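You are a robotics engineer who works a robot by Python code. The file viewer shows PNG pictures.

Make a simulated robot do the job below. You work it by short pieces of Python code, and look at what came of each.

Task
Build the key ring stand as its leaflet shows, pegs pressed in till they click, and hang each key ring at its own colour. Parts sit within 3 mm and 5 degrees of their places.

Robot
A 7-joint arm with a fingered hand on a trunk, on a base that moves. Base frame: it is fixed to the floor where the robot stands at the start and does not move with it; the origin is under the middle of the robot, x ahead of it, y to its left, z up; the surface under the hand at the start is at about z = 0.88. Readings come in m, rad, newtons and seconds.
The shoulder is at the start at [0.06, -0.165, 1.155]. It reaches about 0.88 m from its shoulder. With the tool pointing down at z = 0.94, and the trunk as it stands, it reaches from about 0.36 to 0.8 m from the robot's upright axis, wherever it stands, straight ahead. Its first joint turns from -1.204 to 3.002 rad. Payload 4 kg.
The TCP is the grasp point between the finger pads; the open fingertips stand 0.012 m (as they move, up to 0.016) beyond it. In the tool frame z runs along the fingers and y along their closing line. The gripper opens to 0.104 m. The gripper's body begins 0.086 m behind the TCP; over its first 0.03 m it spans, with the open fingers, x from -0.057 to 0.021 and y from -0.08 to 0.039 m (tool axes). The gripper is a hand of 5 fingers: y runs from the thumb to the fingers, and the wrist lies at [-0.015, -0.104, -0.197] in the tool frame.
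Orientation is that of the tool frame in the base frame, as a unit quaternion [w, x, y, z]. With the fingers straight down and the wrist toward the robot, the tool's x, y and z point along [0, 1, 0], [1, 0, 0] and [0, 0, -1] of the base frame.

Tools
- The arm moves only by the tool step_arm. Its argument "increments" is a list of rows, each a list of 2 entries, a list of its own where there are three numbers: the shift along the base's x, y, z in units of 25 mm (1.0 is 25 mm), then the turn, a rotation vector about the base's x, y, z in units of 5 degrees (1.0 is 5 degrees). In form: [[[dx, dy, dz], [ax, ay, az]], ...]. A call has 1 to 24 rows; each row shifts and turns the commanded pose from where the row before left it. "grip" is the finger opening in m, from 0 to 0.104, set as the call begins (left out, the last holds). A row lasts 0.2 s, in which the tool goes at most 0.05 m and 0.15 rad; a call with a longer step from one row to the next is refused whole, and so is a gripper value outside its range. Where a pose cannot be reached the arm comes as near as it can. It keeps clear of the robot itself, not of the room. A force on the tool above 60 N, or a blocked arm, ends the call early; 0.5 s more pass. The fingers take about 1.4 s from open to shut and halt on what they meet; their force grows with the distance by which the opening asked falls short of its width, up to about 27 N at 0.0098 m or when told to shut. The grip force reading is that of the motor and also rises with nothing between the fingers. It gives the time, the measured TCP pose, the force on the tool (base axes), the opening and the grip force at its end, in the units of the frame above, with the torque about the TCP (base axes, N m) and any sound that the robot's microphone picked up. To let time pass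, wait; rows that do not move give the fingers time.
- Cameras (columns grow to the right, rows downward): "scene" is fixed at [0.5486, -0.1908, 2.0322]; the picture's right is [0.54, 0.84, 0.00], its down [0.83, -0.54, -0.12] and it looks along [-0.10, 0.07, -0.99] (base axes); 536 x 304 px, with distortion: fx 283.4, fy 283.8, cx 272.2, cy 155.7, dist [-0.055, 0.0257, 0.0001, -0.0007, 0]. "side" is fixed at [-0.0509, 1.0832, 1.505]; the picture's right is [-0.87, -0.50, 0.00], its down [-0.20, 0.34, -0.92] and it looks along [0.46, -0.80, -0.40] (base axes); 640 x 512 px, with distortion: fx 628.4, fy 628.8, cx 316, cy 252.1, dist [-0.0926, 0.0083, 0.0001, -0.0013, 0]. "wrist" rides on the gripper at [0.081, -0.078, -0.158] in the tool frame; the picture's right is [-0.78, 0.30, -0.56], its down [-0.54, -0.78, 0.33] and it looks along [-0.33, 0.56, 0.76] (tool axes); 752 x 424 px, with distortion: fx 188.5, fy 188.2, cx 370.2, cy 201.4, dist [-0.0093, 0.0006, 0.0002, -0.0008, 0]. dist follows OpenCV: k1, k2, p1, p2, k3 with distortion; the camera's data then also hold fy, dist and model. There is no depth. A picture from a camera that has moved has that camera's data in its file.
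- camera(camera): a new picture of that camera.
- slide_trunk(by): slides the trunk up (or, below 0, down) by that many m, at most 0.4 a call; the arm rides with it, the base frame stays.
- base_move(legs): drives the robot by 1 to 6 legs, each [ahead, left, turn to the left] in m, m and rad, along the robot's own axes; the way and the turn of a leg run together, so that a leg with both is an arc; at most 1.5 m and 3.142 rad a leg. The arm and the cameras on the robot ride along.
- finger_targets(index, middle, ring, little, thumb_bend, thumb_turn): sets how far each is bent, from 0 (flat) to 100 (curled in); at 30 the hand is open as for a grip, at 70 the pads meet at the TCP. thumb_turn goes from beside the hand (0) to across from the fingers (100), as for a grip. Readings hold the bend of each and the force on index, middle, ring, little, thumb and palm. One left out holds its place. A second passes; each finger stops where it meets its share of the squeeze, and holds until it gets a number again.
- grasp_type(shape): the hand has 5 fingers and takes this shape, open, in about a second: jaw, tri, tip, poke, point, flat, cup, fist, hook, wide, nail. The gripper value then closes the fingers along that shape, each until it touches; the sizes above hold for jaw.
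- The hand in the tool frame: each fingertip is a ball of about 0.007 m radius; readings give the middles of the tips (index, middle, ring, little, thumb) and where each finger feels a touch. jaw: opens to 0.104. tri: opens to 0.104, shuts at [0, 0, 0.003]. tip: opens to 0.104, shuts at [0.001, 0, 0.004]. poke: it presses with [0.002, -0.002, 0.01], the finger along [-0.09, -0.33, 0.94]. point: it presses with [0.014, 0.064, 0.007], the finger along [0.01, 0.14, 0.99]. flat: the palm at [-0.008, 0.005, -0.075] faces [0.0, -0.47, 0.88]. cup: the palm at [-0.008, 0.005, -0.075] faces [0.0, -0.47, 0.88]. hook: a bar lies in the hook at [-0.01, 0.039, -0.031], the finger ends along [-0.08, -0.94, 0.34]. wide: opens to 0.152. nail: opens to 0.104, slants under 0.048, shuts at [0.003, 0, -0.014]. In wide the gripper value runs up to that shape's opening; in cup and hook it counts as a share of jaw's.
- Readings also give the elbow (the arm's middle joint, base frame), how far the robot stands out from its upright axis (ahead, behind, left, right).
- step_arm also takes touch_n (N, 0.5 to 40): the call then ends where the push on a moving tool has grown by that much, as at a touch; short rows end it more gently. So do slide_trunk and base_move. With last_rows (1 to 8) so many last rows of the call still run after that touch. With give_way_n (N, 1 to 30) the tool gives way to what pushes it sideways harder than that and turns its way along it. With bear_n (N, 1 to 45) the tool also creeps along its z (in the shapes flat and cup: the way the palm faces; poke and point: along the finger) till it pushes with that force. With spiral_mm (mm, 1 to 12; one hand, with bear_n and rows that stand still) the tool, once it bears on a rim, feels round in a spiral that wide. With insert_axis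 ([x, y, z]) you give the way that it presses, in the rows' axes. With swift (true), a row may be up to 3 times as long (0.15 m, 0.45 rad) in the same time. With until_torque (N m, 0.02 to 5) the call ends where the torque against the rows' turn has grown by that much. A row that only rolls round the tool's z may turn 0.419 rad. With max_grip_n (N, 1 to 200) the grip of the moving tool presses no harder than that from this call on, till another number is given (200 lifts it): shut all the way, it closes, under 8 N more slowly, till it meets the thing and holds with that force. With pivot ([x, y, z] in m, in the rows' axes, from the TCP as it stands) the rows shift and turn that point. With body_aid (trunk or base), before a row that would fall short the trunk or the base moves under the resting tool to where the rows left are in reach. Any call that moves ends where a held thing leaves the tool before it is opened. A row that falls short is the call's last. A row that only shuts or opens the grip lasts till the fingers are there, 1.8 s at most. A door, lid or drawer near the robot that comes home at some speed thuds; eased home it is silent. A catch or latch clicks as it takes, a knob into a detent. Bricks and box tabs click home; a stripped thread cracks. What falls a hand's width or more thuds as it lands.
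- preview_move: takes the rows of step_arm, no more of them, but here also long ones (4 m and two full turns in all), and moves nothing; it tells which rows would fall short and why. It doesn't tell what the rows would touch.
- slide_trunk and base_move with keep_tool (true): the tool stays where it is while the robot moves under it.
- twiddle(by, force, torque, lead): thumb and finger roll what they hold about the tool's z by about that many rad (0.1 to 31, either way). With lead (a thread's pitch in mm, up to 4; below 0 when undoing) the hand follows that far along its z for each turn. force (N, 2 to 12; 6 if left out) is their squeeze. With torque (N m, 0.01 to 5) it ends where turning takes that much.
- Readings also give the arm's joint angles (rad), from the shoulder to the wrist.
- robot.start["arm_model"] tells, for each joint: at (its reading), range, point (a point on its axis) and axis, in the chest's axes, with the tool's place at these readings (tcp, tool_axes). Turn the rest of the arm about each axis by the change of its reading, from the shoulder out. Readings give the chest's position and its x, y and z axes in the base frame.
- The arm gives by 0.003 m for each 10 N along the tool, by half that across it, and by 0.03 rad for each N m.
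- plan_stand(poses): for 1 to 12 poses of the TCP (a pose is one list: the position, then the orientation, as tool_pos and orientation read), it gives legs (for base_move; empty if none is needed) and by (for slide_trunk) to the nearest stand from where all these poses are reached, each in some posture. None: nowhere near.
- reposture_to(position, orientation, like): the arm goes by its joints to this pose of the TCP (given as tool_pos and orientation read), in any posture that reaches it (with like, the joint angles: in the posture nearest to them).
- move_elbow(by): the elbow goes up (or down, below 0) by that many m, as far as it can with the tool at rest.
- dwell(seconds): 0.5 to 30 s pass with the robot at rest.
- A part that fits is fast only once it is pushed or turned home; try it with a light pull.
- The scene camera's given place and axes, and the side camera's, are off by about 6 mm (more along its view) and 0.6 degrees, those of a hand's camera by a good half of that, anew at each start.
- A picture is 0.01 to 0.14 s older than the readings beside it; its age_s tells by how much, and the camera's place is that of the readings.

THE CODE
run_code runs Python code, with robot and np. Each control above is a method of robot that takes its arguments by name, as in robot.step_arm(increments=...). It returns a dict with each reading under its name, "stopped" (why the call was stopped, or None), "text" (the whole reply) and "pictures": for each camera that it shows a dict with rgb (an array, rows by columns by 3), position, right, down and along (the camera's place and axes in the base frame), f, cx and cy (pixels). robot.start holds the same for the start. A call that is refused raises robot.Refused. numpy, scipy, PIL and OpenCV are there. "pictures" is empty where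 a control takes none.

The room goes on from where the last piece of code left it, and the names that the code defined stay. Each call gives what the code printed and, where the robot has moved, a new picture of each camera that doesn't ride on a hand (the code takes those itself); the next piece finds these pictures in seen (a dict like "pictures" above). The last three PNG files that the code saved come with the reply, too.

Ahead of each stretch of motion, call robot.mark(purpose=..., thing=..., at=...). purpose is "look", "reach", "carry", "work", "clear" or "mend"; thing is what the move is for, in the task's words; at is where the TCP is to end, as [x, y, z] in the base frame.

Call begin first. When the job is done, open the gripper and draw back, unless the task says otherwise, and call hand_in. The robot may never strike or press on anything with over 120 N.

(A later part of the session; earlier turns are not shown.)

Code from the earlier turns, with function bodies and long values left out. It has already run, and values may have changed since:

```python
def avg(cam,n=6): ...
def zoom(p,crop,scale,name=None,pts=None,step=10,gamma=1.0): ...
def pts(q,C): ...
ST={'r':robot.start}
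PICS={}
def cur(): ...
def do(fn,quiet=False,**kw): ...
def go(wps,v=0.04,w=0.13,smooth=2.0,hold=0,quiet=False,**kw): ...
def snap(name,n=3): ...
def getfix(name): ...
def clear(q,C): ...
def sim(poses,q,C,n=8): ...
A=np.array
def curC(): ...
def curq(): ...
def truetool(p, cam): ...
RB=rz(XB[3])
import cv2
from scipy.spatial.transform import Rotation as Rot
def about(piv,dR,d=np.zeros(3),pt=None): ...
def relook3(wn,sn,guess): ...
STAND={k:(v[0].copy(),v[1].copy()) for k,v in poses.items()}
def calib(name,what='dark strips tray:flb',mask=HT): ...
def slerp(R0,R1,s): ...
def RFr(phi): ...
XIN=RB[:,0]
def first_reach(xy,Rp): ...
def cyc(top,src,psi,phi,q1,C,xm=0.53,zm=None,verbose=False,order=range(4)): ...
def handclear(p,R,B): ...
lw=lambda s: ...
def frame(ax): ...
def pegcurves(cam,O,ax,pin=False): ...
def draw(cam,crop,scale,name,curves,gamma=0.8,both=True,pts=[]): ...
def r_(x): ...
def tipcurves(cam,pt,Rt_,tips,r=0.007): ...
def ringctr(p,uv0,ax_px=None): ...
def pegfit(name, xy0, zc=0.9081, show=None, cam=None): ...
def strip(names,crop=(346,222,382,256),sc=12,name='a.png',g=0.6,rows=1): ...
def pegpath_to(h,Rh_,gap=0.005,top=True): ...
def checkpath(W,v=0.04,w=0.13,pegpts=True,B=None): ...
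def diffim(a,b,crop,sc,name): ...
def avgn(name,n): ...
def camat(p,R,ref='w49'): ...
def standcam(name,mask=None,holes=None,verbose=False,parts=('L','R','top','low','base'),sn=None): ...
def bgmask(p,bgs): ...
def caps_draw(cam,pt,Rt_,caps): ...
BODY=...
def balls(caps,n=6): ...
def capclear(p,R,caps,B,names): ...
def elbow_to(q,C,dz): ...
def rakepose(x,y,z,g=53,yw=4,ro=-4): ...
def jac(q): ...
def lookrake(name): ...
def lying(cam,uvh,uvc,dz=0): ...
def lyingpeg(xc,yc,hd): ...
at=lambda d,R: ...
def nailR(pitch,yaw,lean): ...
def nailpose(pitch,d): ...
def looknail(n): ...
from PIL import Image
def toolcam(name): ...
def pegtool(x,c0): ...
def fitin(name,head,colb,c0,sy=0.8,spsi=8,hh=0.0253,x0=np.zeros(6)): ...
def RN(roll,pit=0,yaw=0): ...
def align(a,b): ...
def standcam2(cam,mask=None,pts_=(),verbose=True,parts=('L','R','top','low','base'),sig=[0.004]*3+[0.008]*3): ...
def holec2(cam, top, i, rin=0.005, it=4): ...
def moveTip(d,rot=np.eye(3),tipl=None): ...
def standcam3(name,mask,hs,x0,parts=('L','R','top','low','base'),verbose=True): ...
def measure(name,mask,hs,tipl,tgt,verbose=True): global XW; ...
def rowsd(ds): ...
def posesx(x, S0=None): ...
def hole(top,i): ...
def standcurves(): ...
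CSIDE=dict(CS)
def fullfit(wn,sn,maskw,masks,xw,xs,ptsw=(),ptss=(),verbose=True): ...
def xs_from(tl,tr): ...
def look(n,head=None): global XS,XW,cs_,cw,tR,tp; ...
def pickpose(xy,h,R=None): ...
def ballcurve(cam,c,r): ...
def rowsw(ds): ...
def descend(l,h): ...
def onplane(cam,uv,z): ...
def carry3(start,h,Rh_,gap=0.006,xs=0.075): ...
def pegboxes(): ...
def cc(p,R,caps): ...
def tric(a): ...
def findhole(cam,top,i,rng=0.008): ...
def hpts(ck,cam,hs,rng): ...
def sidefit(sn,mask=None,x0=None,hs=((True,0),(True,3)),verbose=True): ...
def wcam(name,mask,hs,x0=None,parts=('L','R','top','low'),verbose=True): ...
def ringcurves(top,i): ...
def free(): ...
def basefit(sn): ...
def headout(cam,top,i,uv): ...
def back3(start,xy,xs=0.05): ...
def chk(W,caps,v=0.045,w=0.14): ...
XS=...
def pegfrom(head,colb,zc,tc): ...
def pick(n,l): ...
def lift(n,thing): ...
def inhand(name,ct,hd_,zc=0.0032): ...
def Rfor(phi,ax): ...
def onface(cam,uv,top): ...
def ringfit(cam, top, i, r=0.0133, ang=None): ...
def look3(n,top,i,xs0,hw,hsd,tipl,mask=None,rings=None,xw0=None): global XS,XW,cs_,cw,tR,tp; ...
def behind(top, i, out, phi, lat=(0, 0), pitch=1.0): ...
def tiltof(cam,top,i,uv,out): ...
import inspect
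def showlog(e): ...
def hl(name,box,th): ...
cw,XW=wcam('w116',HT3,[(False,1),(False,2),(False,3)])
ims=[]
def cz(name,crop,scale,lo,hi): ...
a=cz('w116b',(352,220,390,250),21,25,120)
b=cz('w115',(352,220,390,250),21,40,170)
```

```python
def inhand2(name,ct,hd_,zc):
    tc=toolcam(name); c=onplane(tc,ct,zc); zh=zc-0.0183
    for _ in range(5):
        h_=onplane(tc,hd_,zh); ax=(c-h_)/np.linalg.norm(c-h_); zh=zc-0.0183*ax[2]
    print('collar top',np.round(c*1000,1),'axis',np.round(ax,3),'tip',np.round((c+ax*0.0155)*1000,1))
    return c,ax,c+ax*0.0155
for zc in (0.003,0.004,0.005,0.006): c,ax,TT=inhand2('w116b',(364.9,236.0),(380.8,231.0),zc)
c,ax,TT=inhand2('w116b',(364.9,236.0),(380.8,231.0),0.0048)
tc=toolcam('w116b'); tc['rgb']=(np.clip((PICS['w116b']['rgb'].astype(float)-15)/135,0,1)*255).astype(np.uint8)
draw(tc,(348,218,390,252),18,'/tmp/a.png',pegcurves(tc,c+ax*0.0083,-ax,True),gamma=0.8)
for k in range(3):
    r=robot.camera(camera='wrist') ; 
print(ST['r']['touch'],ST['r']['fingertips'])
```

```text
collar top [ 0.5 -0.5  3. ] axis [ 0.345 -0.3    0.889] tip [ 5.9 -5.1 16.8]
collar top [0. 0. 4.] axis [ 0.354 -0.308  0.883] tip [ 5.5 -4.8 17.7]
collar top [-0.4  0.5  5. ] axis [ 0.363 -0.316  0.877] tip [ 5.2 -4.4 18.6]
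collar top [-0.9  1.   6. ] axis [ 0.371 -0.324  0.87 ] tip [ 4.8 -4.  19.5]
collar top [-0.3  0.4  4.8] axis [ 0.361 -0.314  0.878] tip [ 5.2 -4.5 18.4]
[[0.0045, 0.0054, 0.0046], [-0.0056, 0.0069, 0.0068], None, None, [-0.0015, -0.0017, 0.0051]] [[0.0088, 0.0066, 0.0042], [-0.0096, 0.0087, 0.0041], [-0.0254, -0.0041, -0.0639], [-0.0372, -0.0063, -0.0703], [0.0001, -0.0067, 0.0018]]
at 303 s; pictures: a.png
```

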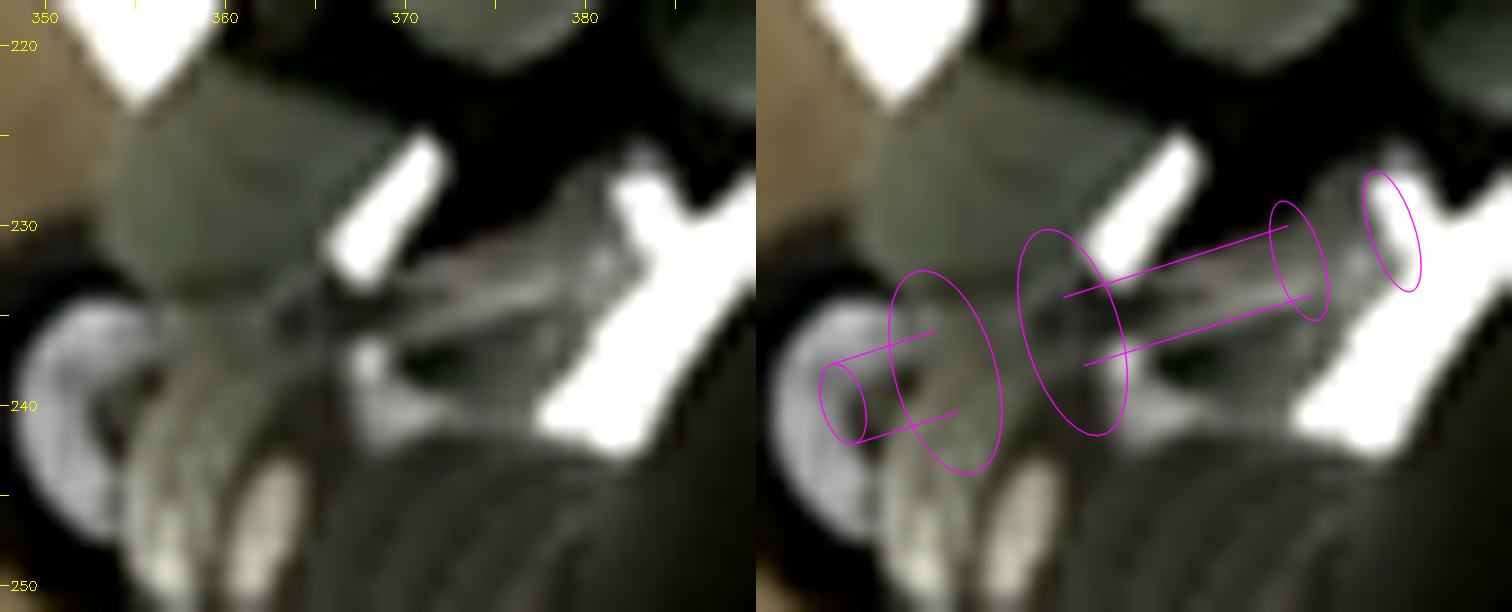

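```python
s_=dict(CSIDE); s_['rgb']=avg('side',12)['rgb']
tp,tR=truetool(PICS['w116'],cw)
cur_=pegcurves(s_,tp+tR@(c+ax*0.0083),-tR@ax,True)
draw(s_,(292,182,332,218),19,'/tmp/a.png',cur_,gamma=0.8)
print('tip rel',np.round(RB.T@(tp+tR@TT-hole(True,3))*1000,1),'axis',np.round(RB.T@tR@ax,3))
for phi in range(-120,61,15):
    R1=Rfor(phi,ax); e=hole(True,3)-R1@TT+XIN*0.005
    d=cc(e,R1,BODY+tric(0.011))
    o=sim([(e,R1)],curq(),curC(),n=40)
    print(phi,d,'err',round(o[1],4),'margin',round(o[2],2),'rot from now',round(np.degrees(np.linalg.norm(Rot.from_matrix(R1@cur()[1].T).as_rotvec()))),np.round(o[0][-1],2))
```

```text
tip rel [-4.7  3.8 -4.9] axis [ 0.917  0.192 -0.351]
Traceback (most recent call last):
  File "code237", line 10, in <module>
    print(phi,d,'err',round(o[1],4),'margin',round(o[2],2),'rot from now',round(np.degrees(np.linalg.norm(Rot.from_matrix(R1@cur()[1].T).as_rotvec()))),np.round(o[0][-1],2))
                                                                                                                                                                 ~~~~^^^^
IndexError: list index out of range
at 303 s; pictures: a.png
```

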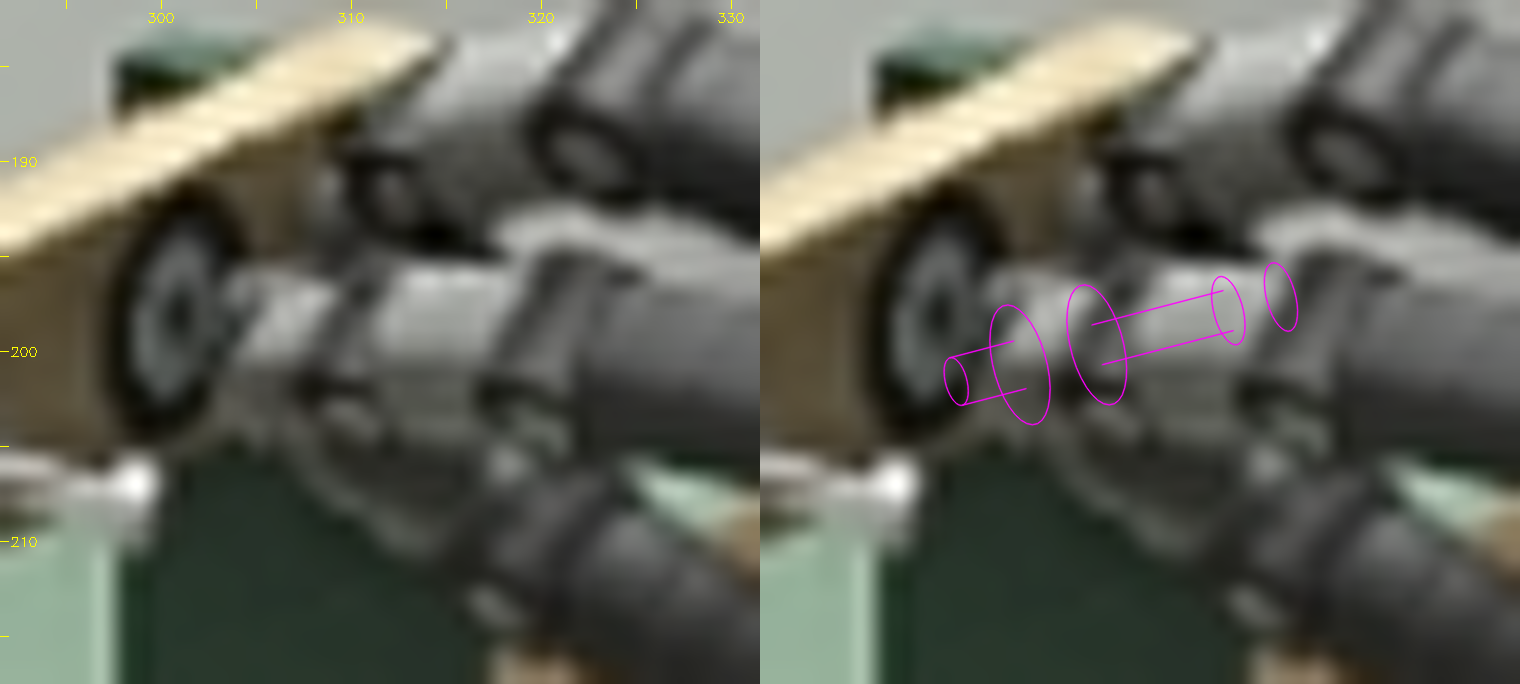

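```python
print(BODY)
c,ax,TT=inhand2('w116b',(365.0,235.9),(380.5,231.0),0.0048)
for phi in range(-150,91,15):
    R1=Rfor(phi,ax); e=hole(True,3)-R1@TT+XIN*0.005
    d=cc(e,R1,BODY+tric(0.011))
    ps=[(cur()[0]+(e-cur()[0])*k/10,slerp(cur()[1],R1,k/10)) for k in range(11)]
    o=sim(ps,curq(),curC())
    print(phi,d,'err',round(o[1],4),'margin',round(o[2],2),'rot',round(np.degrees(np.linalg.norm(Rot.from_matrix(R1@cur()[1].T).as_rotvec()))),np.round(o[0][-1],2),'wrist',np.round(e+R1@A([-0.015,-0.104,-0.197]),3))
```

```text
[((0.01, 0.026, -0.086), (-0.044, 0.02, -0.092), 0.013), ((0.01, 0.026, -0.086), (0.002, -0.038, -0.126), 0.014), ((-0.044, 0.02, -0.092), (-0.032, -0.038, -0.126), 0.014), ((-0.015, -0.053, -0.122), (-0.015, -0.085, -0.17), 0.031), ((-0.015, -0.104, -0.197), (-0.015, -0.104, -0.197), 0.053), ((0.086, -0.086, -0.168), (0.086, -0.086, -0.168), 0.021)]
collar top [-0.4  0.6  4.8] axis [ 0.328 -0.285  0.901] tip [ 4.7 -3.8 18.8]
-150 {'sides': 4.6, 'base': 179.0, 'top': 1.7, 'low': 43.0, 'table': 209.6, 'pegs': 24.2} err 0.0001 margin 0.04 rot 126 [ 2.57  0.14 -2.53  1.91  0.08 -0.08  0.09] wrist [0.351 0.017 1.244]
-135 {'sides': 2.1, 'base': 174.9, 'top': 1.7, 'low': 40.7, 'table': 205.5, 'pegs': 23.5} err 0.0001 margin 0.2 rot 111 [ 2.36  0.37 -2.36  1.97 -0.05 -0.25  0.08] wrist [ 0.35  -0.008  1.209]
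-120 {'sides': 1.6, 'base': 168.2, 'top': 1.7, 'low': 40.1, 'table': 174.6, 'pegs': 23.7} err 0.0001 margin 0.42 rot 96 [ 2.08  0.55 -2.14  2.01 -0.26 -0.38  0.13] wrist [ 0.35  -0.023  1.169]
-105 {'sides': 1.2, 'base': 135.7, 'top': 1.7, 'low': 40.4, 'table': 130.4, 'pegs': 24.6} err 0.0001 margin 0.51 rot 82 [ 1.77  0.65 -1.9   2.01 -0.55 -0.46  0.26] wrist [ 0.35  -0.028  1.126]
-90 {'sides': 1.6, 'base': 87.4, 'top': 1.7, 'low': 36.7, 'table': 92.8, 'pegs': 24.4} err 0.0 margin 0.54 rot 68 [ 1.48  0.65 -1.7   1.98 -0.88 -0.55  0.48] wrist [ 0.35  -0.021  1.083]
-75 {'sides': 2.1, 'base': 41.6, 'top': 1.7, 'low': 21.0, 'table': 64.3, 'pegs': 19.9} err 0.0 margin 0.59 rot 54 [ 1.29  0.6  -1.59  1.92 -1.18 -0.69  0.73] wrist [ 0.351 -0.003  1.044]
-60 {'sides': 3.8, 'base': 16.2, 'top': 1.7, 'low': 9.7, 'table': 46.8, 'pegs': 15.5} err 0.0 margin 0.63 rot 40 [ 1.17  0.51 -1.54  1.84 -1.37 -0.89  0.93] wrist [0.352 0.024 1.011]
-45 {'sides': -3.9, 'base': 11.0, 'top': 1.7, 'low': 2.0, 'table': 41.6, 'pegs': 13.2} err 0.0 margin 0.63 rot 29 [ 1.08  0.4  -1.5   1.74 -1.49 -1.08  1.08] wrist [0.353 0.059 0.985]
-30 {'sides': 2.1, 'base': 18.4, 'top': 1.7, 'low': -2.4, 'table': 34.0, 'pegs': 13.0} err 0.0 margin 0.63 rot 21 [ 1.02  0.27 -1.46  1.63 -1.56 -1.27  1.22] wrist [0.355 0.099 0.97 ]
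-15 {'sides': 15.8, 'base': 20.7, 'top': 1.7, 'low': -2.8, 'table': 29.6, 'pegs': 14.8} err 0.0 margin 0.54 rot 23 [ 0.97  0.14 -1.4   1.51 -1.6  -1.44  1.35] wrist [0.356 0.142 0.966]
0 {'sides': 13.2, 'base': 25.6, 'top': 1.7, 'low': 0.9, 'table': 36.4, 'pegs': 18.9} err 0.0 margin 0.41 rot 33 [ 0.93  0.01 -1.33  1.4  -1.61 -1.6   1.48] wrist [0.358 0.185 0.972]
15 {'sides': 11.1, 'base': 39.6, 'top': 1.7, 'low': 8.5, 'table': 54.1, 'pegs': 24.0} err 0.0 margin 0.27 rot 45 [ 0.91 -0.12 -1.25  1.3  -1.6  -1.73  1.62] wrist [0.36  0.224 0.99 ]
30 {'sides': 9.6, 'base': 63.0, 'top': 1.7, 'low': 19.7, 'table': 81.3, 'pegs': 15.3} err 0.0 margin 0.16 rot 59 [ 0.91 -0.25 -1.16  1.21 -1.57 -1.85  1.77] wrist [0.361 0.257 1.017]
45 {'sides': 9.0, 'base': 95.1, 'top': 1.7, 'low': 33.1, 'table': 116.2, 'pegs': 6.5} err 0.0 margin 0.05 rot 73 [ 0.92 -0.36 -1.05  1.14 -1.52 -1.94  1.92] wrist [0.362 0.283 1.052]
60 {'sides': 9.1, 'base': 133.3, 'top': 1.7, 'low': 47.9, 'table': 156.5, 'pegs': -1.7} err 0.0205 margin 0.0 rot 87 [ 0.95 -0.4  -0.96  1.1  -1.42 -2.01  2.07] wrist [0.363 0.298 1.092]
75 {'sides': 10.0, 'base': 174.8, 'top': 1.7, 'low': 51.9, 'table': 199.4, 'pegs': -3.2} err 0.0603 margin 0.0 rot 102 [ 0.96 -0.4  -0.83  1.12 -1.35 -2.01  2.2 ] wrist [0.363 0.302 1.135]
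90 {'sides': 10.0, 'base': 189.3, 'top': 1.7, 'low': 56.6, 'table': 219.9, 'pegs': 0.7} err 0.0881 margin 0.0 rot 117 [ 0.99 -0.4  -0.72  1.16 -1.25 -2.01  2.32] wrist [0.363 0.296 1.178]
at 303 s; pictures: none, as the robot has not moved
```

```python
rv=Rot.from_matrix(align(A([0,0,1.]),ax)).as_rotvec()
for fr in (0.75,0.85):
  axp=Rot.from_rotvec(rv*fr).apply([0,0,1.])
  for phi in (-25,-15,-5,5,15):
    R1=Rfor(phi,axp); e=hole(True,3)-R1@TT+XIN*0.005
    d=cc(e,R1,BODY+tric(0.011)); d2=cc(e+XIN*0.008,R1,BODY+tric(0.011))
    ps=[(cur()[0]+(e-cur()[0])*k/10,slerp(cur()[1],R1,k/10)) for k in range(11)]
    o=sim(ps,curq(),curC())
    print(fr,phi,d,'pushed low',d2['low'],'sides',d2['sides'],'margin',round(o[2],2),np.round(o[4],3),'rot',round(np.degrees(np.linalg.norm(Rot.from_matrix(R1@cur()[1].T).as_rotvec()))),'elbow',np.round(pts(o[0][-1],curC())[3],3))
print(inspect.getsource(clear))
```

```text
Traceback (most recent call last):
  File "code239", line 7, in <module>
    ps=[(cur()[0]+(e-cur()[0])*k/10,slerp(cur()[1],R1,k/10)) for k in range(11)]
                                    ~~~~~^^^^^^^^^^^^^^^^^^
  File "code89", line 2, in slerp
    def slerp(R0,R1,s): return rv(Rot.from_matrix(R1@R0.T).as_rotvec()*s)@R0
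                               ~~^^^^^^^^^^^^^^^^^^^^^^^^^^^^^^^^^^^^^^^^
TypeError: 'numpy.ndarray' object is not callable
at 303 s; pictures: none, as the robot has not moved
```

```python
def rv(v): return Rot.from_rotvec(v).as_matrix()
rvv=Rot.from_matrix(align(A([0,0,1.]),ax)).as_rotvec()
for fr in (0.75,0.85):
  axp=Rot.from_rotvec(rvv*fr).apply([0,0,1.])
  for phi in (-25,-15,-5,5,15):
    R1=Rfor(phi,axp); e=hole(True,3)-R1@TT+XIN*0.005
    d=cc(e,R1,BODY+tric(0.011)); d2=cc(e+XIN*0.008,R1,BODY+tric(0.011))
    ps=[(cur()[0]+(e-cur()[0])*k/10,slerp(cur()[1],R1,k/10)) for k in range(11)]
    o=sim(ps,curq(),curC())
    print(fr,phi,d,'pushed low',d2['low'],'sides',d2['sides'],'margin',round(o[2],2),np.round(o[4],3),'rot',round(np.degrees(np.linalg.norm(Rot.from_matrix(R1@cur()[1].T).as_rotvec()))),'elbow',np.round(pts(o[0][-1],curC())[3],3))
```

```text
0.75 -25 {'sides': 10.0, 'base': 39.6, 'top': 2.5, 'low': 6.4, 'table': 49.7, 'pegs': 15.8} pushed low 3.7 sides 8.8 margin 0.63 [0.035 0.022 0.187] rot 15 elbow [ 0.258 -0.204  0.979]
0.75 -15 {'sides': 14.3, 'base': 42.8, 'top': 2.5, 'low': 5.8, 'table': 46.3, 'pegs': 18.4} pushed low 3.2 sides 14.1 margin 0.59 [0.029 0.022 0.184] rot 18 elbow [ 0.256 -0.177  0.967]
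0.75 -5 {'sides': 12.1, 'base': 43.6, 'top': 2.5, 'low': 6.7, 'table': 47.4, 'pegs': 21.6} pushed low 4.4 sides 12.0 margin 0.5 [0.025 0.022 0.181] rot 25 elbow [ 0.252 -0.15   0.958]
0.75 5 {'sides': 10.2, 'base': 47.7, 'top': 2.5, 'low': 9.1, 'table': 53.0, 'pegs': 25.0} pushed low 7.3 sides 10.1 margin 0.42 [0.025 0.022 0.178] rot 34 elbow [ 0.249 -0.122  0.953]
0.75 15 {'sides': 8.7, 'base': 55.3, 'top': 2.5, 'low': 13.1, 'table': 62.9, 'pegs': 26.0} pushed low 11.7 sides 8.5 margin 0.34 [0.026 0.022 0.176] rot 43 elbow [ 0.244 -0.094  0.951]
0.85 -25 {'sides': 8.3, 'base': 32.3, 'top': 2.2, 'low': 2.6, 'table': 42.2, 'pegs': 14.7} pushed low 0.2 sides 7.6 margin 0.63 [0.032 0.019 0.187] rot 17 elbow [ 0.259 -0.2    0.978]
0.85 -15 {'sides': 14.9, 'base': 34.0, 'top': 2.2, 'low': 2.4, 'table': 39.5, 'pegs': 16.9} pushed low 0.0 sides 14.6 margin 0.57 [0.028 0.017 0.185] rot 20 elbow [ 0.256 -0.172  0.967]
0.85 -5 {'sides': 12.9, 'base': 35.4, 'top': 2.2, 'low': 3.9, 'table': 41.5, 'pegs': 19.9} pushed low 1.6 sides 12.6 margin 0.48 [0.025 0.018 0.182] rot 27 elbow [ 0.253 -0.143  0.959]
0.85 5 {'sides': 11.1, 'base': 40.4, 'top': 2.2, 'low': 6.9, 'table': 48.2, 'pegs': 23.3} pushed low 4.9 sides 10.8 margin 0.4 [0.025 0.019 0.179] rot 35 elbow [ 0.249 -0.114  0.955]
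0.85 15 {'sides': 9.6, 'base': 49.0, 'top': 2.2, 'low': 11.6, 'table': 59.3, 'pegs': 25.1} pushed low 9.9 sides 9.3 margin 0.32 [0.026 0.019 0.177] rot 44 elbow [ 0.245 -0.086  0.953]
at 303 s; pictures: none, as the robot has not moved
```

```python
axp=Rot.from_rotvec(rvv*0.78).apply([0,0,1.]); R1=Rfor(-22,axp)
tp,tR=truetool(PICS['w116'],cw)
rel=RB.T@(tp+tR@TT-hole(True,3)); print(rel)
w_=moveTip(A([-0.0055,0,0.0003])-rel,R1@tR.T)
_=chk([w_],BODY+tric(0.011),v=0.02,w=0.09)
robot.mark(purpose='mend',thing='silver peg',at=[float(x) for x in np.round(w_[0],4)])
r=go([w_],v=0.02,w=0.09,max_grip_n=6)
print(r['fingertips'])
snap('w117',14); PICS['s117']=getfix('s')
rel=look3(117,True,3,XS,[(False,0),(False,1),(False,2),(False,3)],[(False,0),(False,1),(False,2),(False,3)],TT)
tc=toolcam('w117'); tc['rgb']=(np.clip((PICS['w117']['rgb'].astype(float)-15)/135,0,1)*255).astype(np.uint8)
draw(tc,(346,218,390,252),17,'/tmp/b.png',pegcurves(tc,c+ax*0.0083,-ax,True),gamma=0.8)
```

```text
[-0.0045  0.0035 -0.0041]
6 err 0.0000 margin 0.63 [0.032 0.03  0.185] [ 0.97  0.24 -1.41  1.69 -1.48 -1.32  1.23] elbow [ 0.255 -0.197  0.971]
[10.4, 10.4, 10.4, 9.5, 7.2, 6.3]
t 304.8 | stopped None | tool_pos [0.5037, 0.1301, 1.127] | ft_force [0.2, 0.0, 0.3] | moment [0.03, 0.01, 0.03] | width 0.0022 | grip_force 4.4 | finger forces [5.1, 6.4, 0.0, 0.0, 3.0, 0.0] | joint angles [0.972, 0.239, -1.415, 1.681, -1.487, -1.325, 1.232] | elbow [0.2568, -0.1933, 0.9735]
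    touch : [[0.0029, 0.0055, 0.0043], [-0.0047, 0.0069, 0.0066], None, None, [-0.0008, -0.0026, 0.0051]]
   err mm [ 2.3  0.4 -0.6] deg [-0.12  0.05 -0.15]
[[0.0088, 0.0066, 0.0042], [-0.0079, 0.009, 0.0036], [-0.025, -0.005, -0.0629], [-0.0372, -0.0056, -0.069], [0.0, -0.0073, 0.0031]]
pt res [[-0.07, -0.02], [-0.03, 0.1], [-0.02, 0.02], [-0.04, 0.12], [-0.19, -0.08], [-0.13, 0.06], [0.08, -0.06], [0.07, 0.01], [-0.01, 0.03], [-0.14, -0.04]]
{('w', 'L'): (73, 0.17), ('w', 'R'): (96, 0.14), ('w', 'top'): (105, 0.06), ('w', 'low'): (104, 0.07), ('s', 'L'): (132, 0.18), ('s', 'R'): (39, 0.2), ('s', 'top'): (81, 0.09), ('s', 'low'): (75, 0.16), ('s', 'base'): (50, 0.26)}
cam [-3.1  0.7  1.7 -4.1 -9.6 -0.6] tilts [-2.6 -2.3 -2.   0.4] top [ -1.1   0.7   0.3  -1.2 -21.5  -2.2] low [-0.3 -0.4 -0.1 -2.3 -8.9  0.1]
tip rel [-5.1 -0.3  0.8]
at 305 s; pictures: scene, side, a.png, c.png, b.png
```

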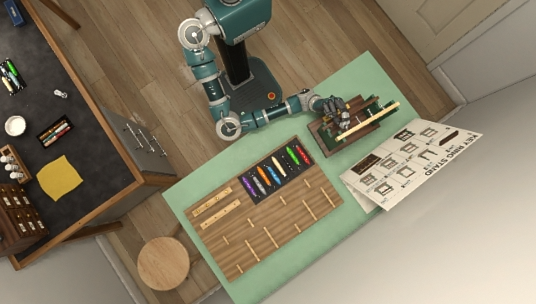

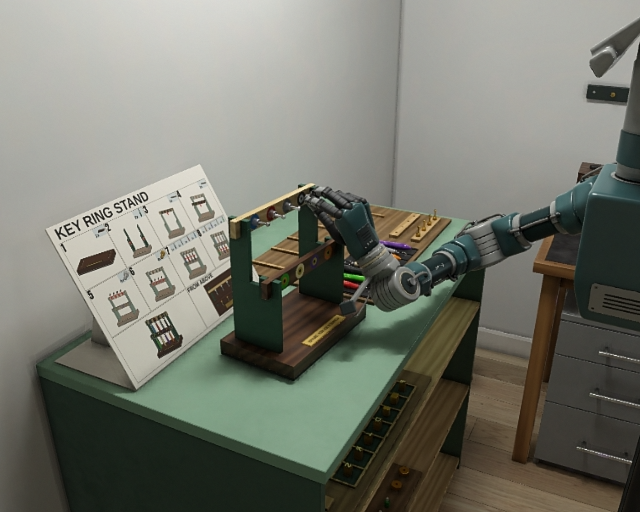

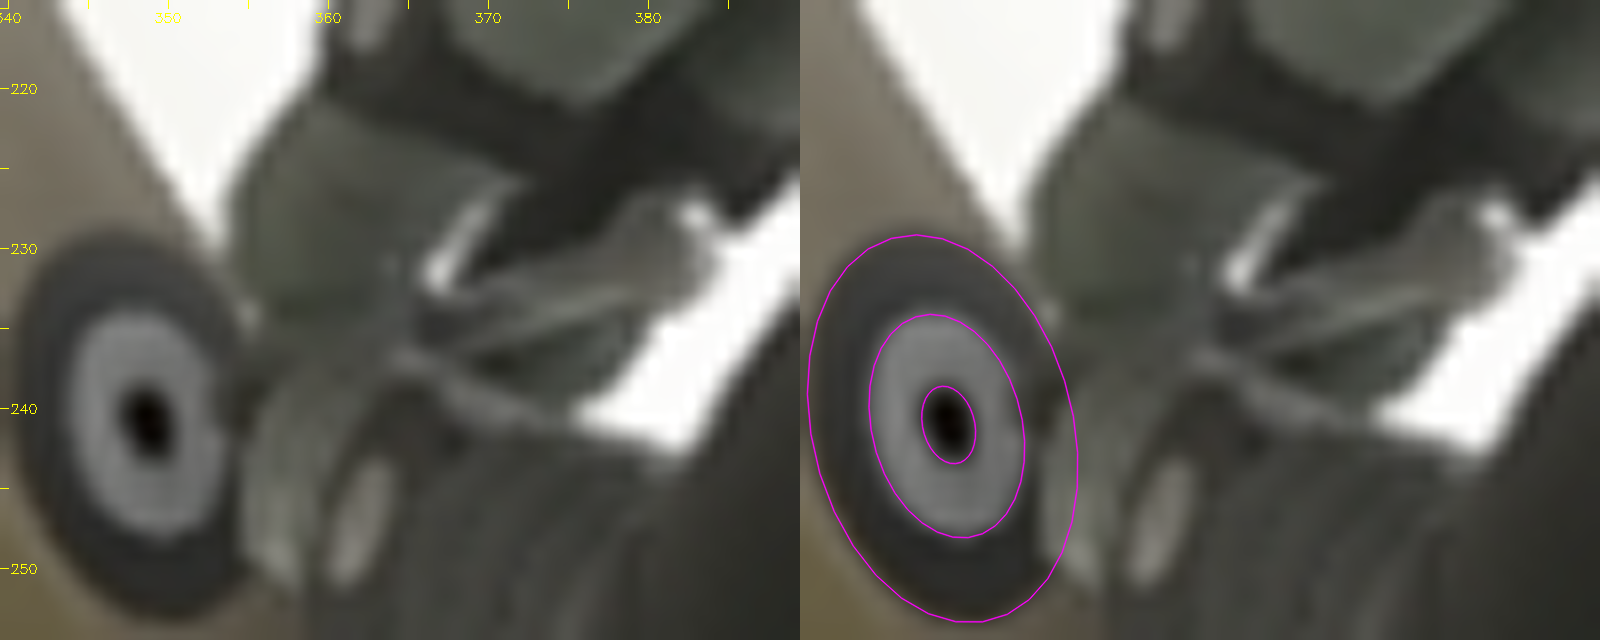

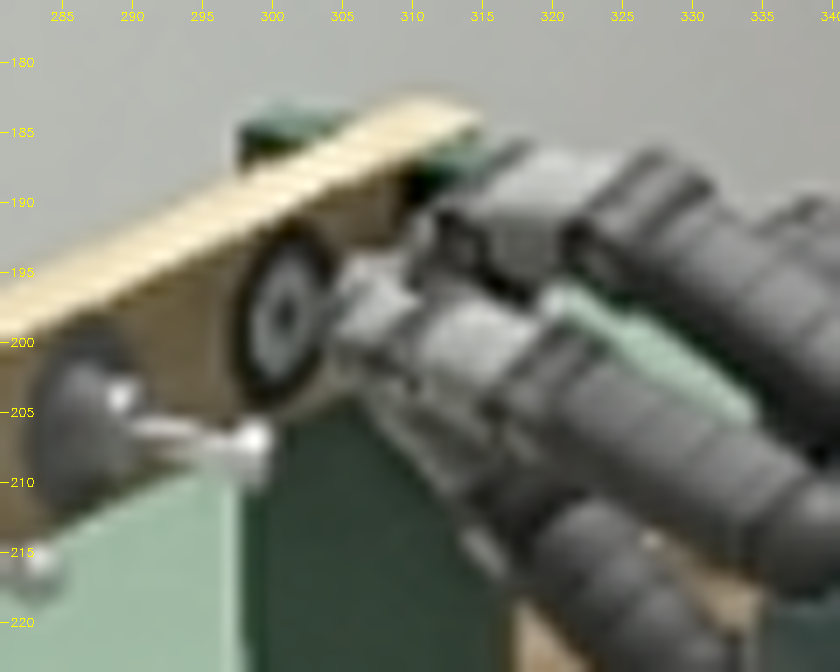

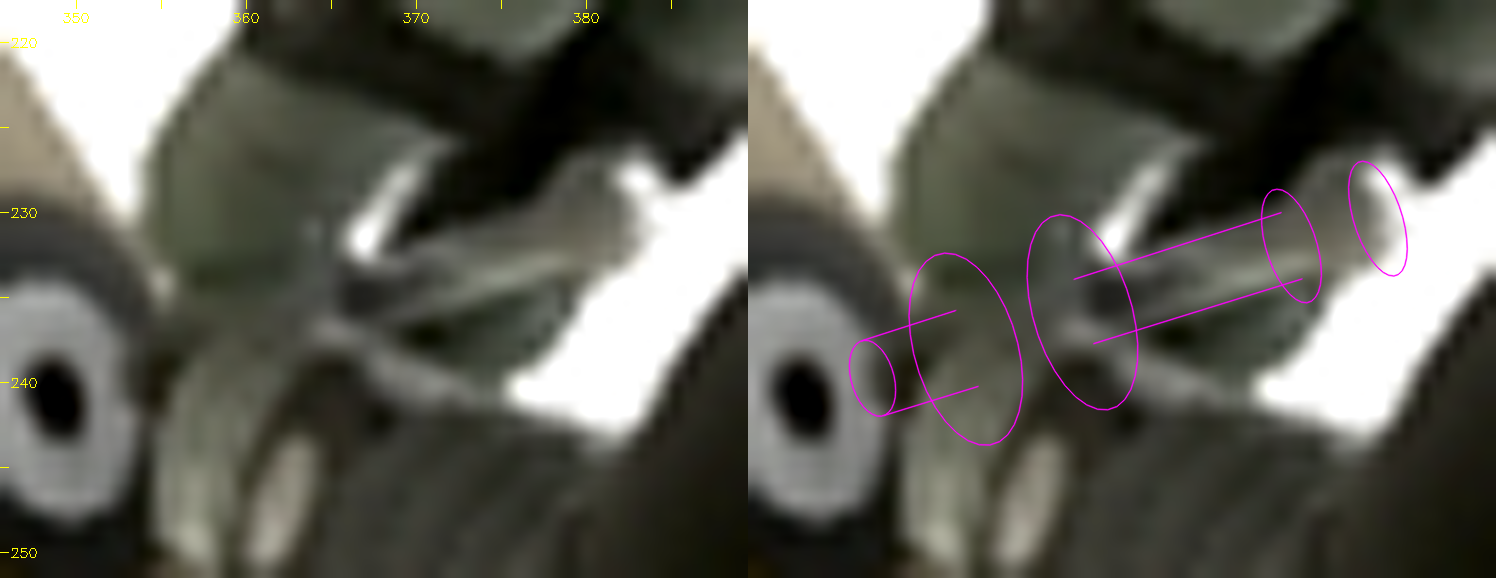

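```python
robot.mark(purpose='work',thing='silver peg',at=[float(x) for x in np.round(cur()[0]+XIN*0.019,4)])
r=do('step_arm',increments=rowsd([[1.5,0,-0.7],[1.8,0,-0.2]]+[[1.5,0,0]]*8+[[1.0,0,0]]*5),touch_n=2.2)
print(r.get('heard'),r['fingertips'])
snap('w118',10); PICS['s118']=getfix('s')
rel=look3(118,True,3,xs_from(0.02,0.03),[(False,0),(False,1),(False,2),(False,3)],[(False,0),(False,1),(False,2),(False,3)],TT)
tc=toolcam('w118'); tc['rgb']=(np.clip((PICS['w118']['rgb'].astype(float)-15)/135,0,1)*255).astype(np.uint8)
draw(tc,(346,218,390,252),17,'/tmp/b.png',pegcurves(tc,c+ax*0.0083,-ax,True),gamma=0.8)
```

```text
t 307.4 | stopped stopped in row 11: the force on the tool changed by as much as was asked; the commanded pose now lies on the row's line, as far along as the tool got | tool_pos [0.5154, 0.1284, 1.1258] | ft_force [-1.6, 0.1, -0.3] | moment [0.0, 0.03, 0.01] | width 0.0 | grip_force 5.8 | finger forces [3.5, 5.4, 0.0, 0.1, 3.9, 0.1] | joint angles [0.979, 0.234, -1.408, 1.639, -1.491, -1.312, 1.267] | elbow [0.2565, -0.1913, 0.9769]
    touch : [[0.0038, 0.0047, 0.0047], [-0.0062, 0.007, 0.0061], None, None, [-0.0012, -0.0028, 0.0057]]
    stopped in row 11 : the force on the tool changed by as much as was asked; the commanded pose now lies on the row's line, as far along as the tool got
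None [[0.0088, 0.0066, 0.0042], [-0.0094, 0.0094, 0.0035], [-0.0257, -0.0047, -0.0642], [-0.0372, -0.0056, -0.069], [0.0, -0.0073, 0.0031]]
pt res [[-0.1, 0.1], [-0.15, 0.0], [-0.0, 0.03], [0.02, -0.2], [0.05, -0.05], [-0.02, 0.11], [0.02, 0.36], [0.02, -0.19]]
{('w', 'L'): (13, 0.47), ('w', 'R'): (98, 0.23), ('w', 'top'): (18, 0.36), ('w', 'low'): (103, 0.09), ('s', 'L'): (125, 0.21), ('s', 'R'): (35, 0.19), ('s', 'top'): (48, 0.26), ('s', 'low'): (69, 0.21), ('s', 'base'): (51, 0.26)}
cam [ -3.6   3.3   2.1   5.1 -12.9   5.5] tilts [  0.2  20.7   6.5 -11.4] top [ 0.9  0.7 -5.8 -4.2 19.2 28.3] low [ 0.6  0.3  2.2 -6.9 -1.4 24.4]
tip rel [1.4 0.4 4.9]
at 307 s; pictures: scene, side, a.png, c.png, b.png
```

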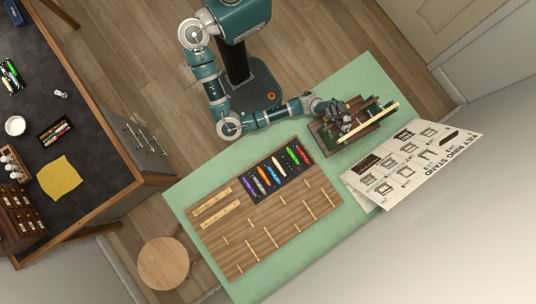

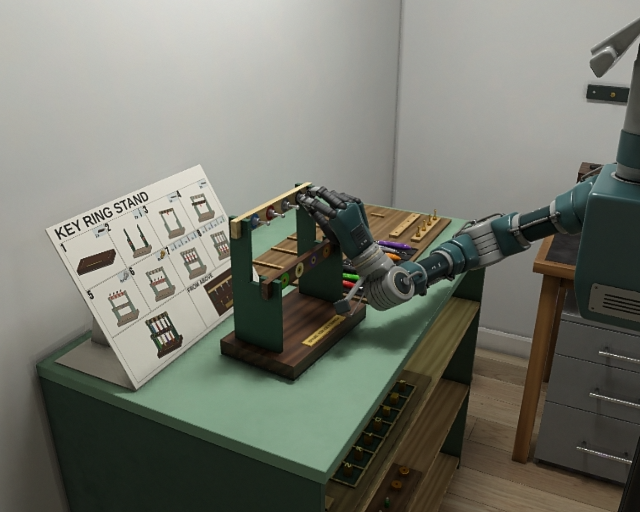

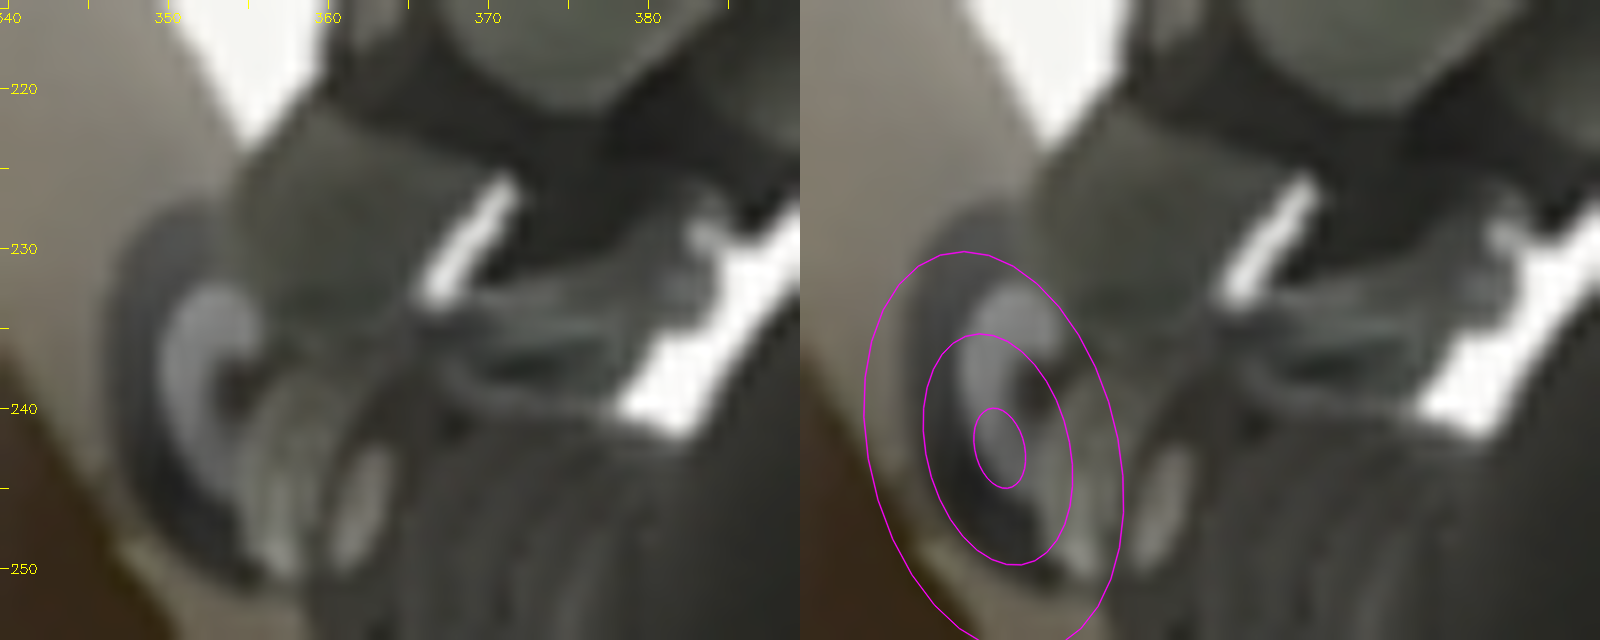

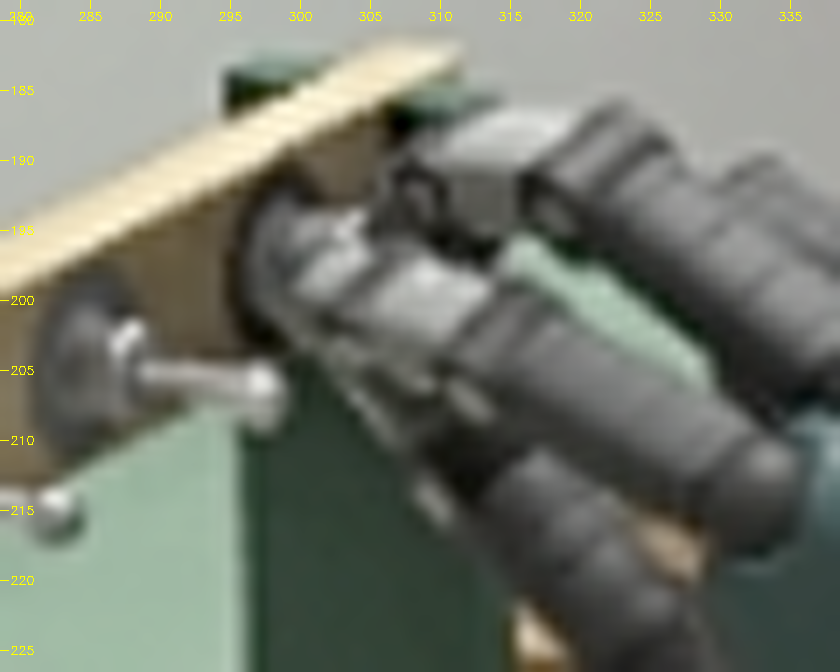

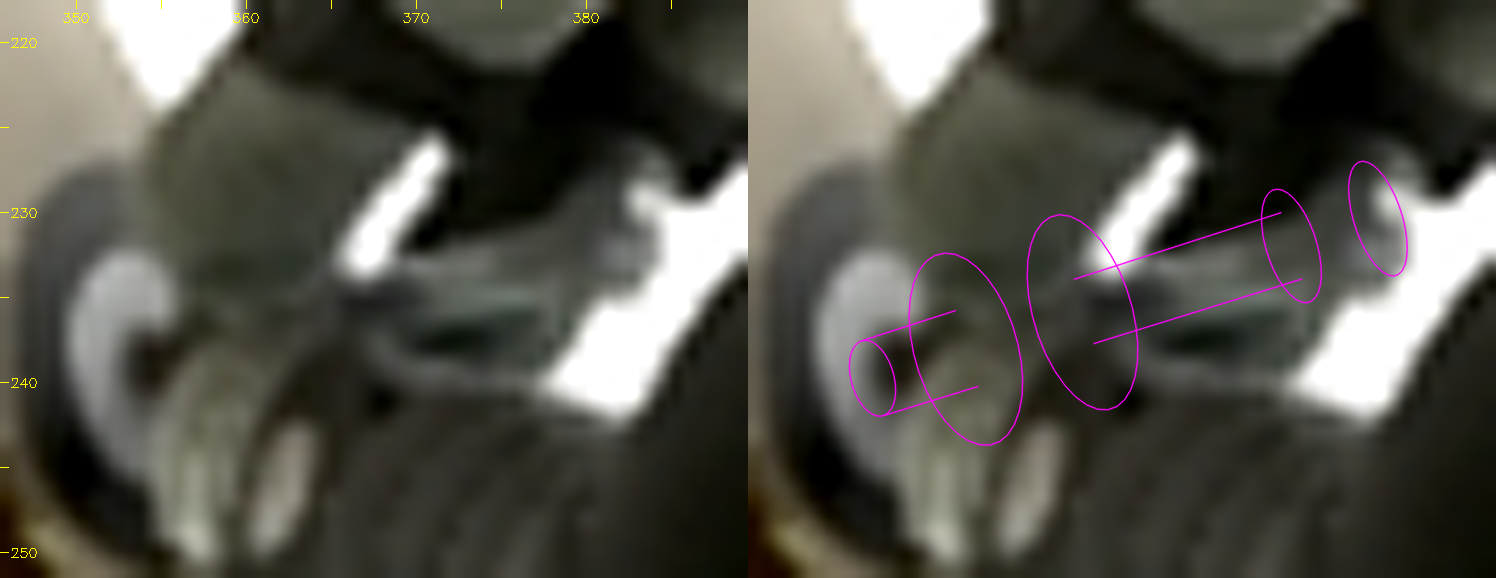

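```python
XWg=A([-3.1,0.7,1.7,-4.1,-9.6,-0.6])/1000
for tl,tr in [(0.003,0.022),(0.008,0.025)]:
    rel=look3(118,True,3,xs_from(tl,tr),[(False,0),(False,1),(False,2),(False,3)],[(False,0),(False,1),(False,2),(False,3)],TT,xw0=XWg,rings=[])
Image.fromarray(PICS['w118']['rgb'].astype(np.uint8)).resize((1504,848)).save('/tmp/b.png')
```

```text
pt res [[-0.06, 0.03], [-0.11, 0.05], [0.02, 0.1], [-0.08, -0.06], [-0.02, -0.07], [-0.06, -0.06]]
{('w', 'L'): (73, 0.15), ('w', 'R'): (96, 0.09), ('w', 'top'): (47, 0.12), ('w', 'low'): (103, 0.09), ('s', 'L'): (139, 0.19), ('s', 'R'): (35, 0.18), ('s', 'top'): (76, 0.08), ('s', 'low'): (72, 0.18), ('s', 'base'): (51, 0.26)}
cam [-2.7  1.5  1.7 -2.5 -7.5  2.1] tilts [-1.7 30.9  4.6  6.6] top [  3.1  -1.    0.5  -1.1 -14.7  37.1] low [  1.8  -1.3   1.4 -14.7   4.   21.8]
tip rel [ 0.1  0.9 -1.6]
pt res [[-0.06, 0.02], [-0.1, 0.07], [0.02, 0.09], [-0.08, -0.06], [-0.02, -0.08], [-0.06, -0.07]]
{('w', 'L'): (73, 0.16), ('w', 'R'): (96, 0.1), ('w', 'top'): (47, 0.12), ('w', 'low'): (103, 0.09), ('s', 'L'): (137, 0.19), ('s', 'R'): (35, 0.19), ('s', 'top'): (76, 0.08), ('s', 'low'): (72, 0.17), ('s', 'base'): (51, 0.26)}
cam [-2.7  1.5  1.8 -2.3 -7.2  2. ] tilts [-1.5 31.   4.8  6.9] top [  3.1  -1.    0.5  -1.1 -14.2  37. ] low [  1.8  -1.3   1.4 -14.6   4.3  21.7]
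tip rel [ 0.1  1.  -1.6]
at 307 s; pictures: a.png, c.png, b.png
```

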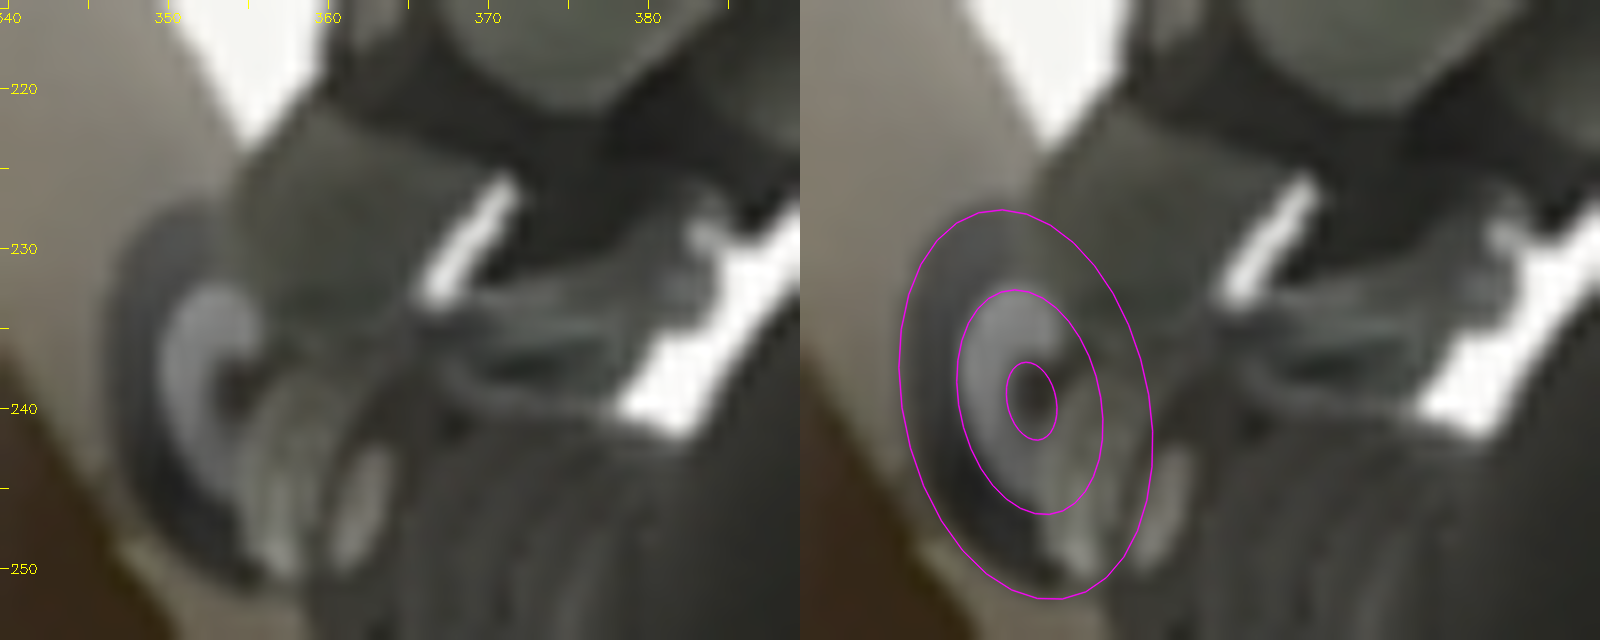

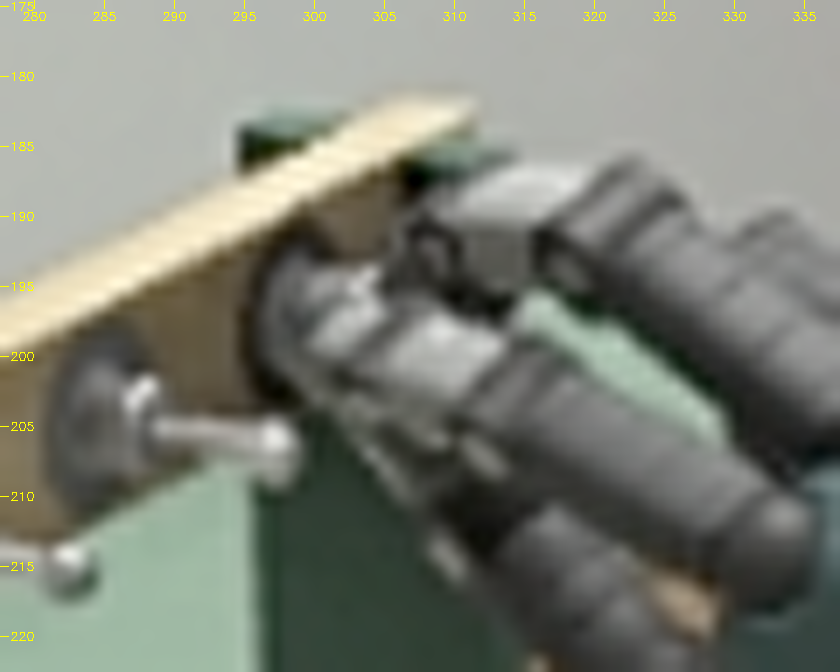

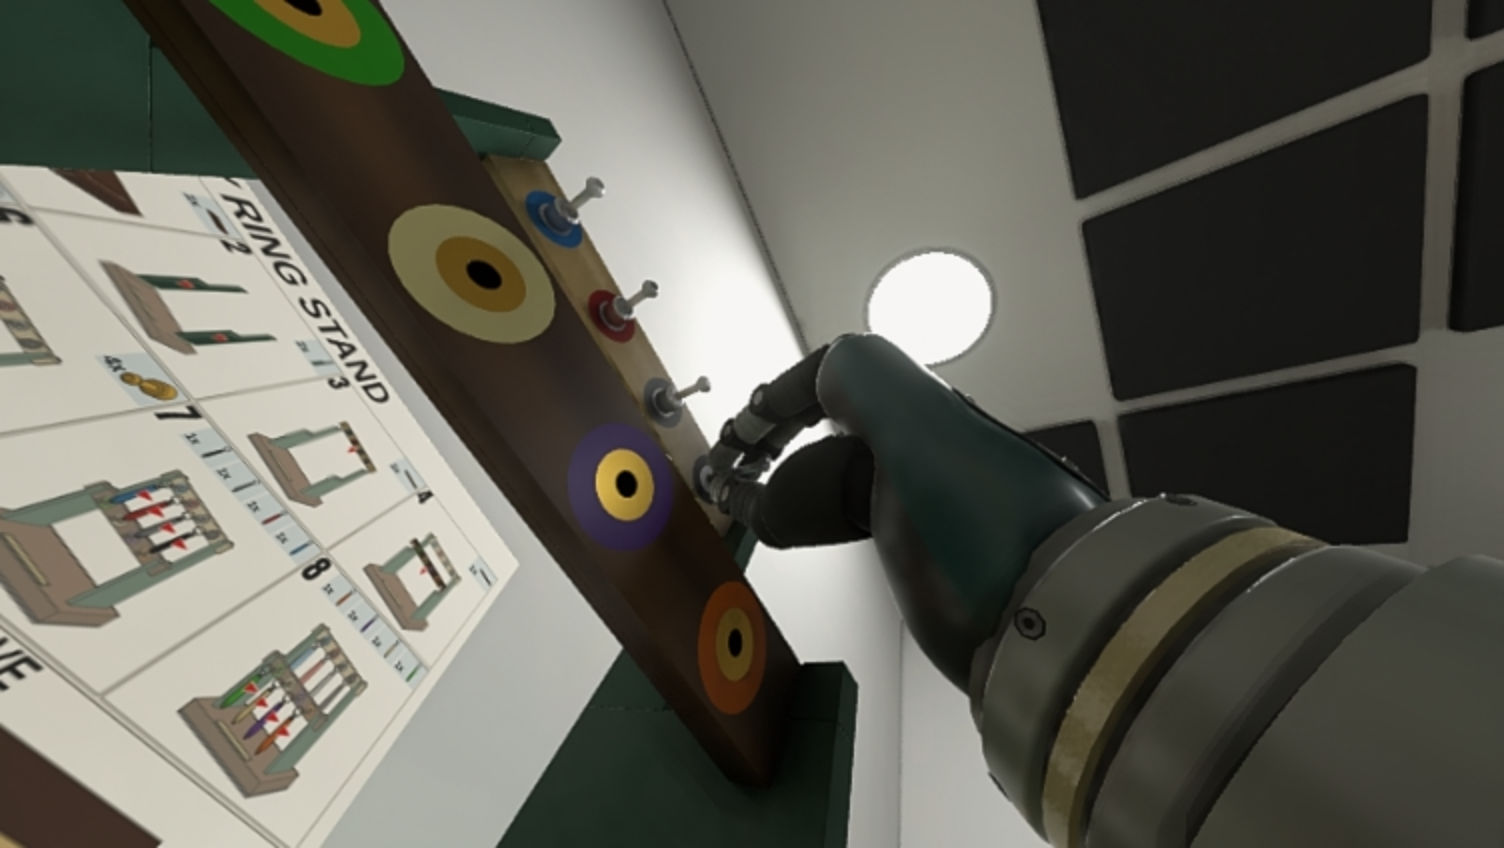

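```python
print(headout(cw,True,3,(381.3,232.0)))
for o in (0.034,0.033,0.032,0.031,0.030): print(o,tiltof(cw,True,3,(381.3,232.0),o))
Rt=STAND['top'][1]; n_=Rt[:,2]
def pegat(top,i,out_extra,ax=None):
    R=STAND['top' if top else 'low'][1]; n=R[:,2] if ax is None else ax
    return hole(top,i)+n*out_extra,n
O_,n_=pegat(True,3,0.006)
c2=dict(cw); c2['rgb']=(np.clip((PICS['w118']['rgb'].astype(float)-15)/135,0,1)*255).astype(np.uint8)
draw(c2,(346,218,390,252),17,'/tmp/b.png',pegcurves(cw,O_,n_,True),gamma=0.8)
print(np.round(tR.T@(-n_),3), np.round(tR.T@(hole(True,3)-tp)*1000,1))
```

```text
(np.float64(34.9), array([0.13, 0.49]))
head offset y,z mm [-0.3  1.6] tilt 2.8
0.034 [-0.0003  0.0016]
head offset y,z mm [-1.   3.2] tilt 5.8
0.033 [-0.001   0.0032]
head offset y,z mm [-1.8  4.7] tilt 9.1
0.032 [-0.0018  0.0047]
head offset y,z mm [-2.6  6.3] tilt 12.6
0.031 [-0.0026  0.0063]
head offset y,z mm [-3.4  7.8] tilt 16.3
0.03 [-0.0034  0.0078]
[ 0.293 -0.195  0.936] [ 3.2 -2.8 19.4]
at 307 s; pictures: b.png
```

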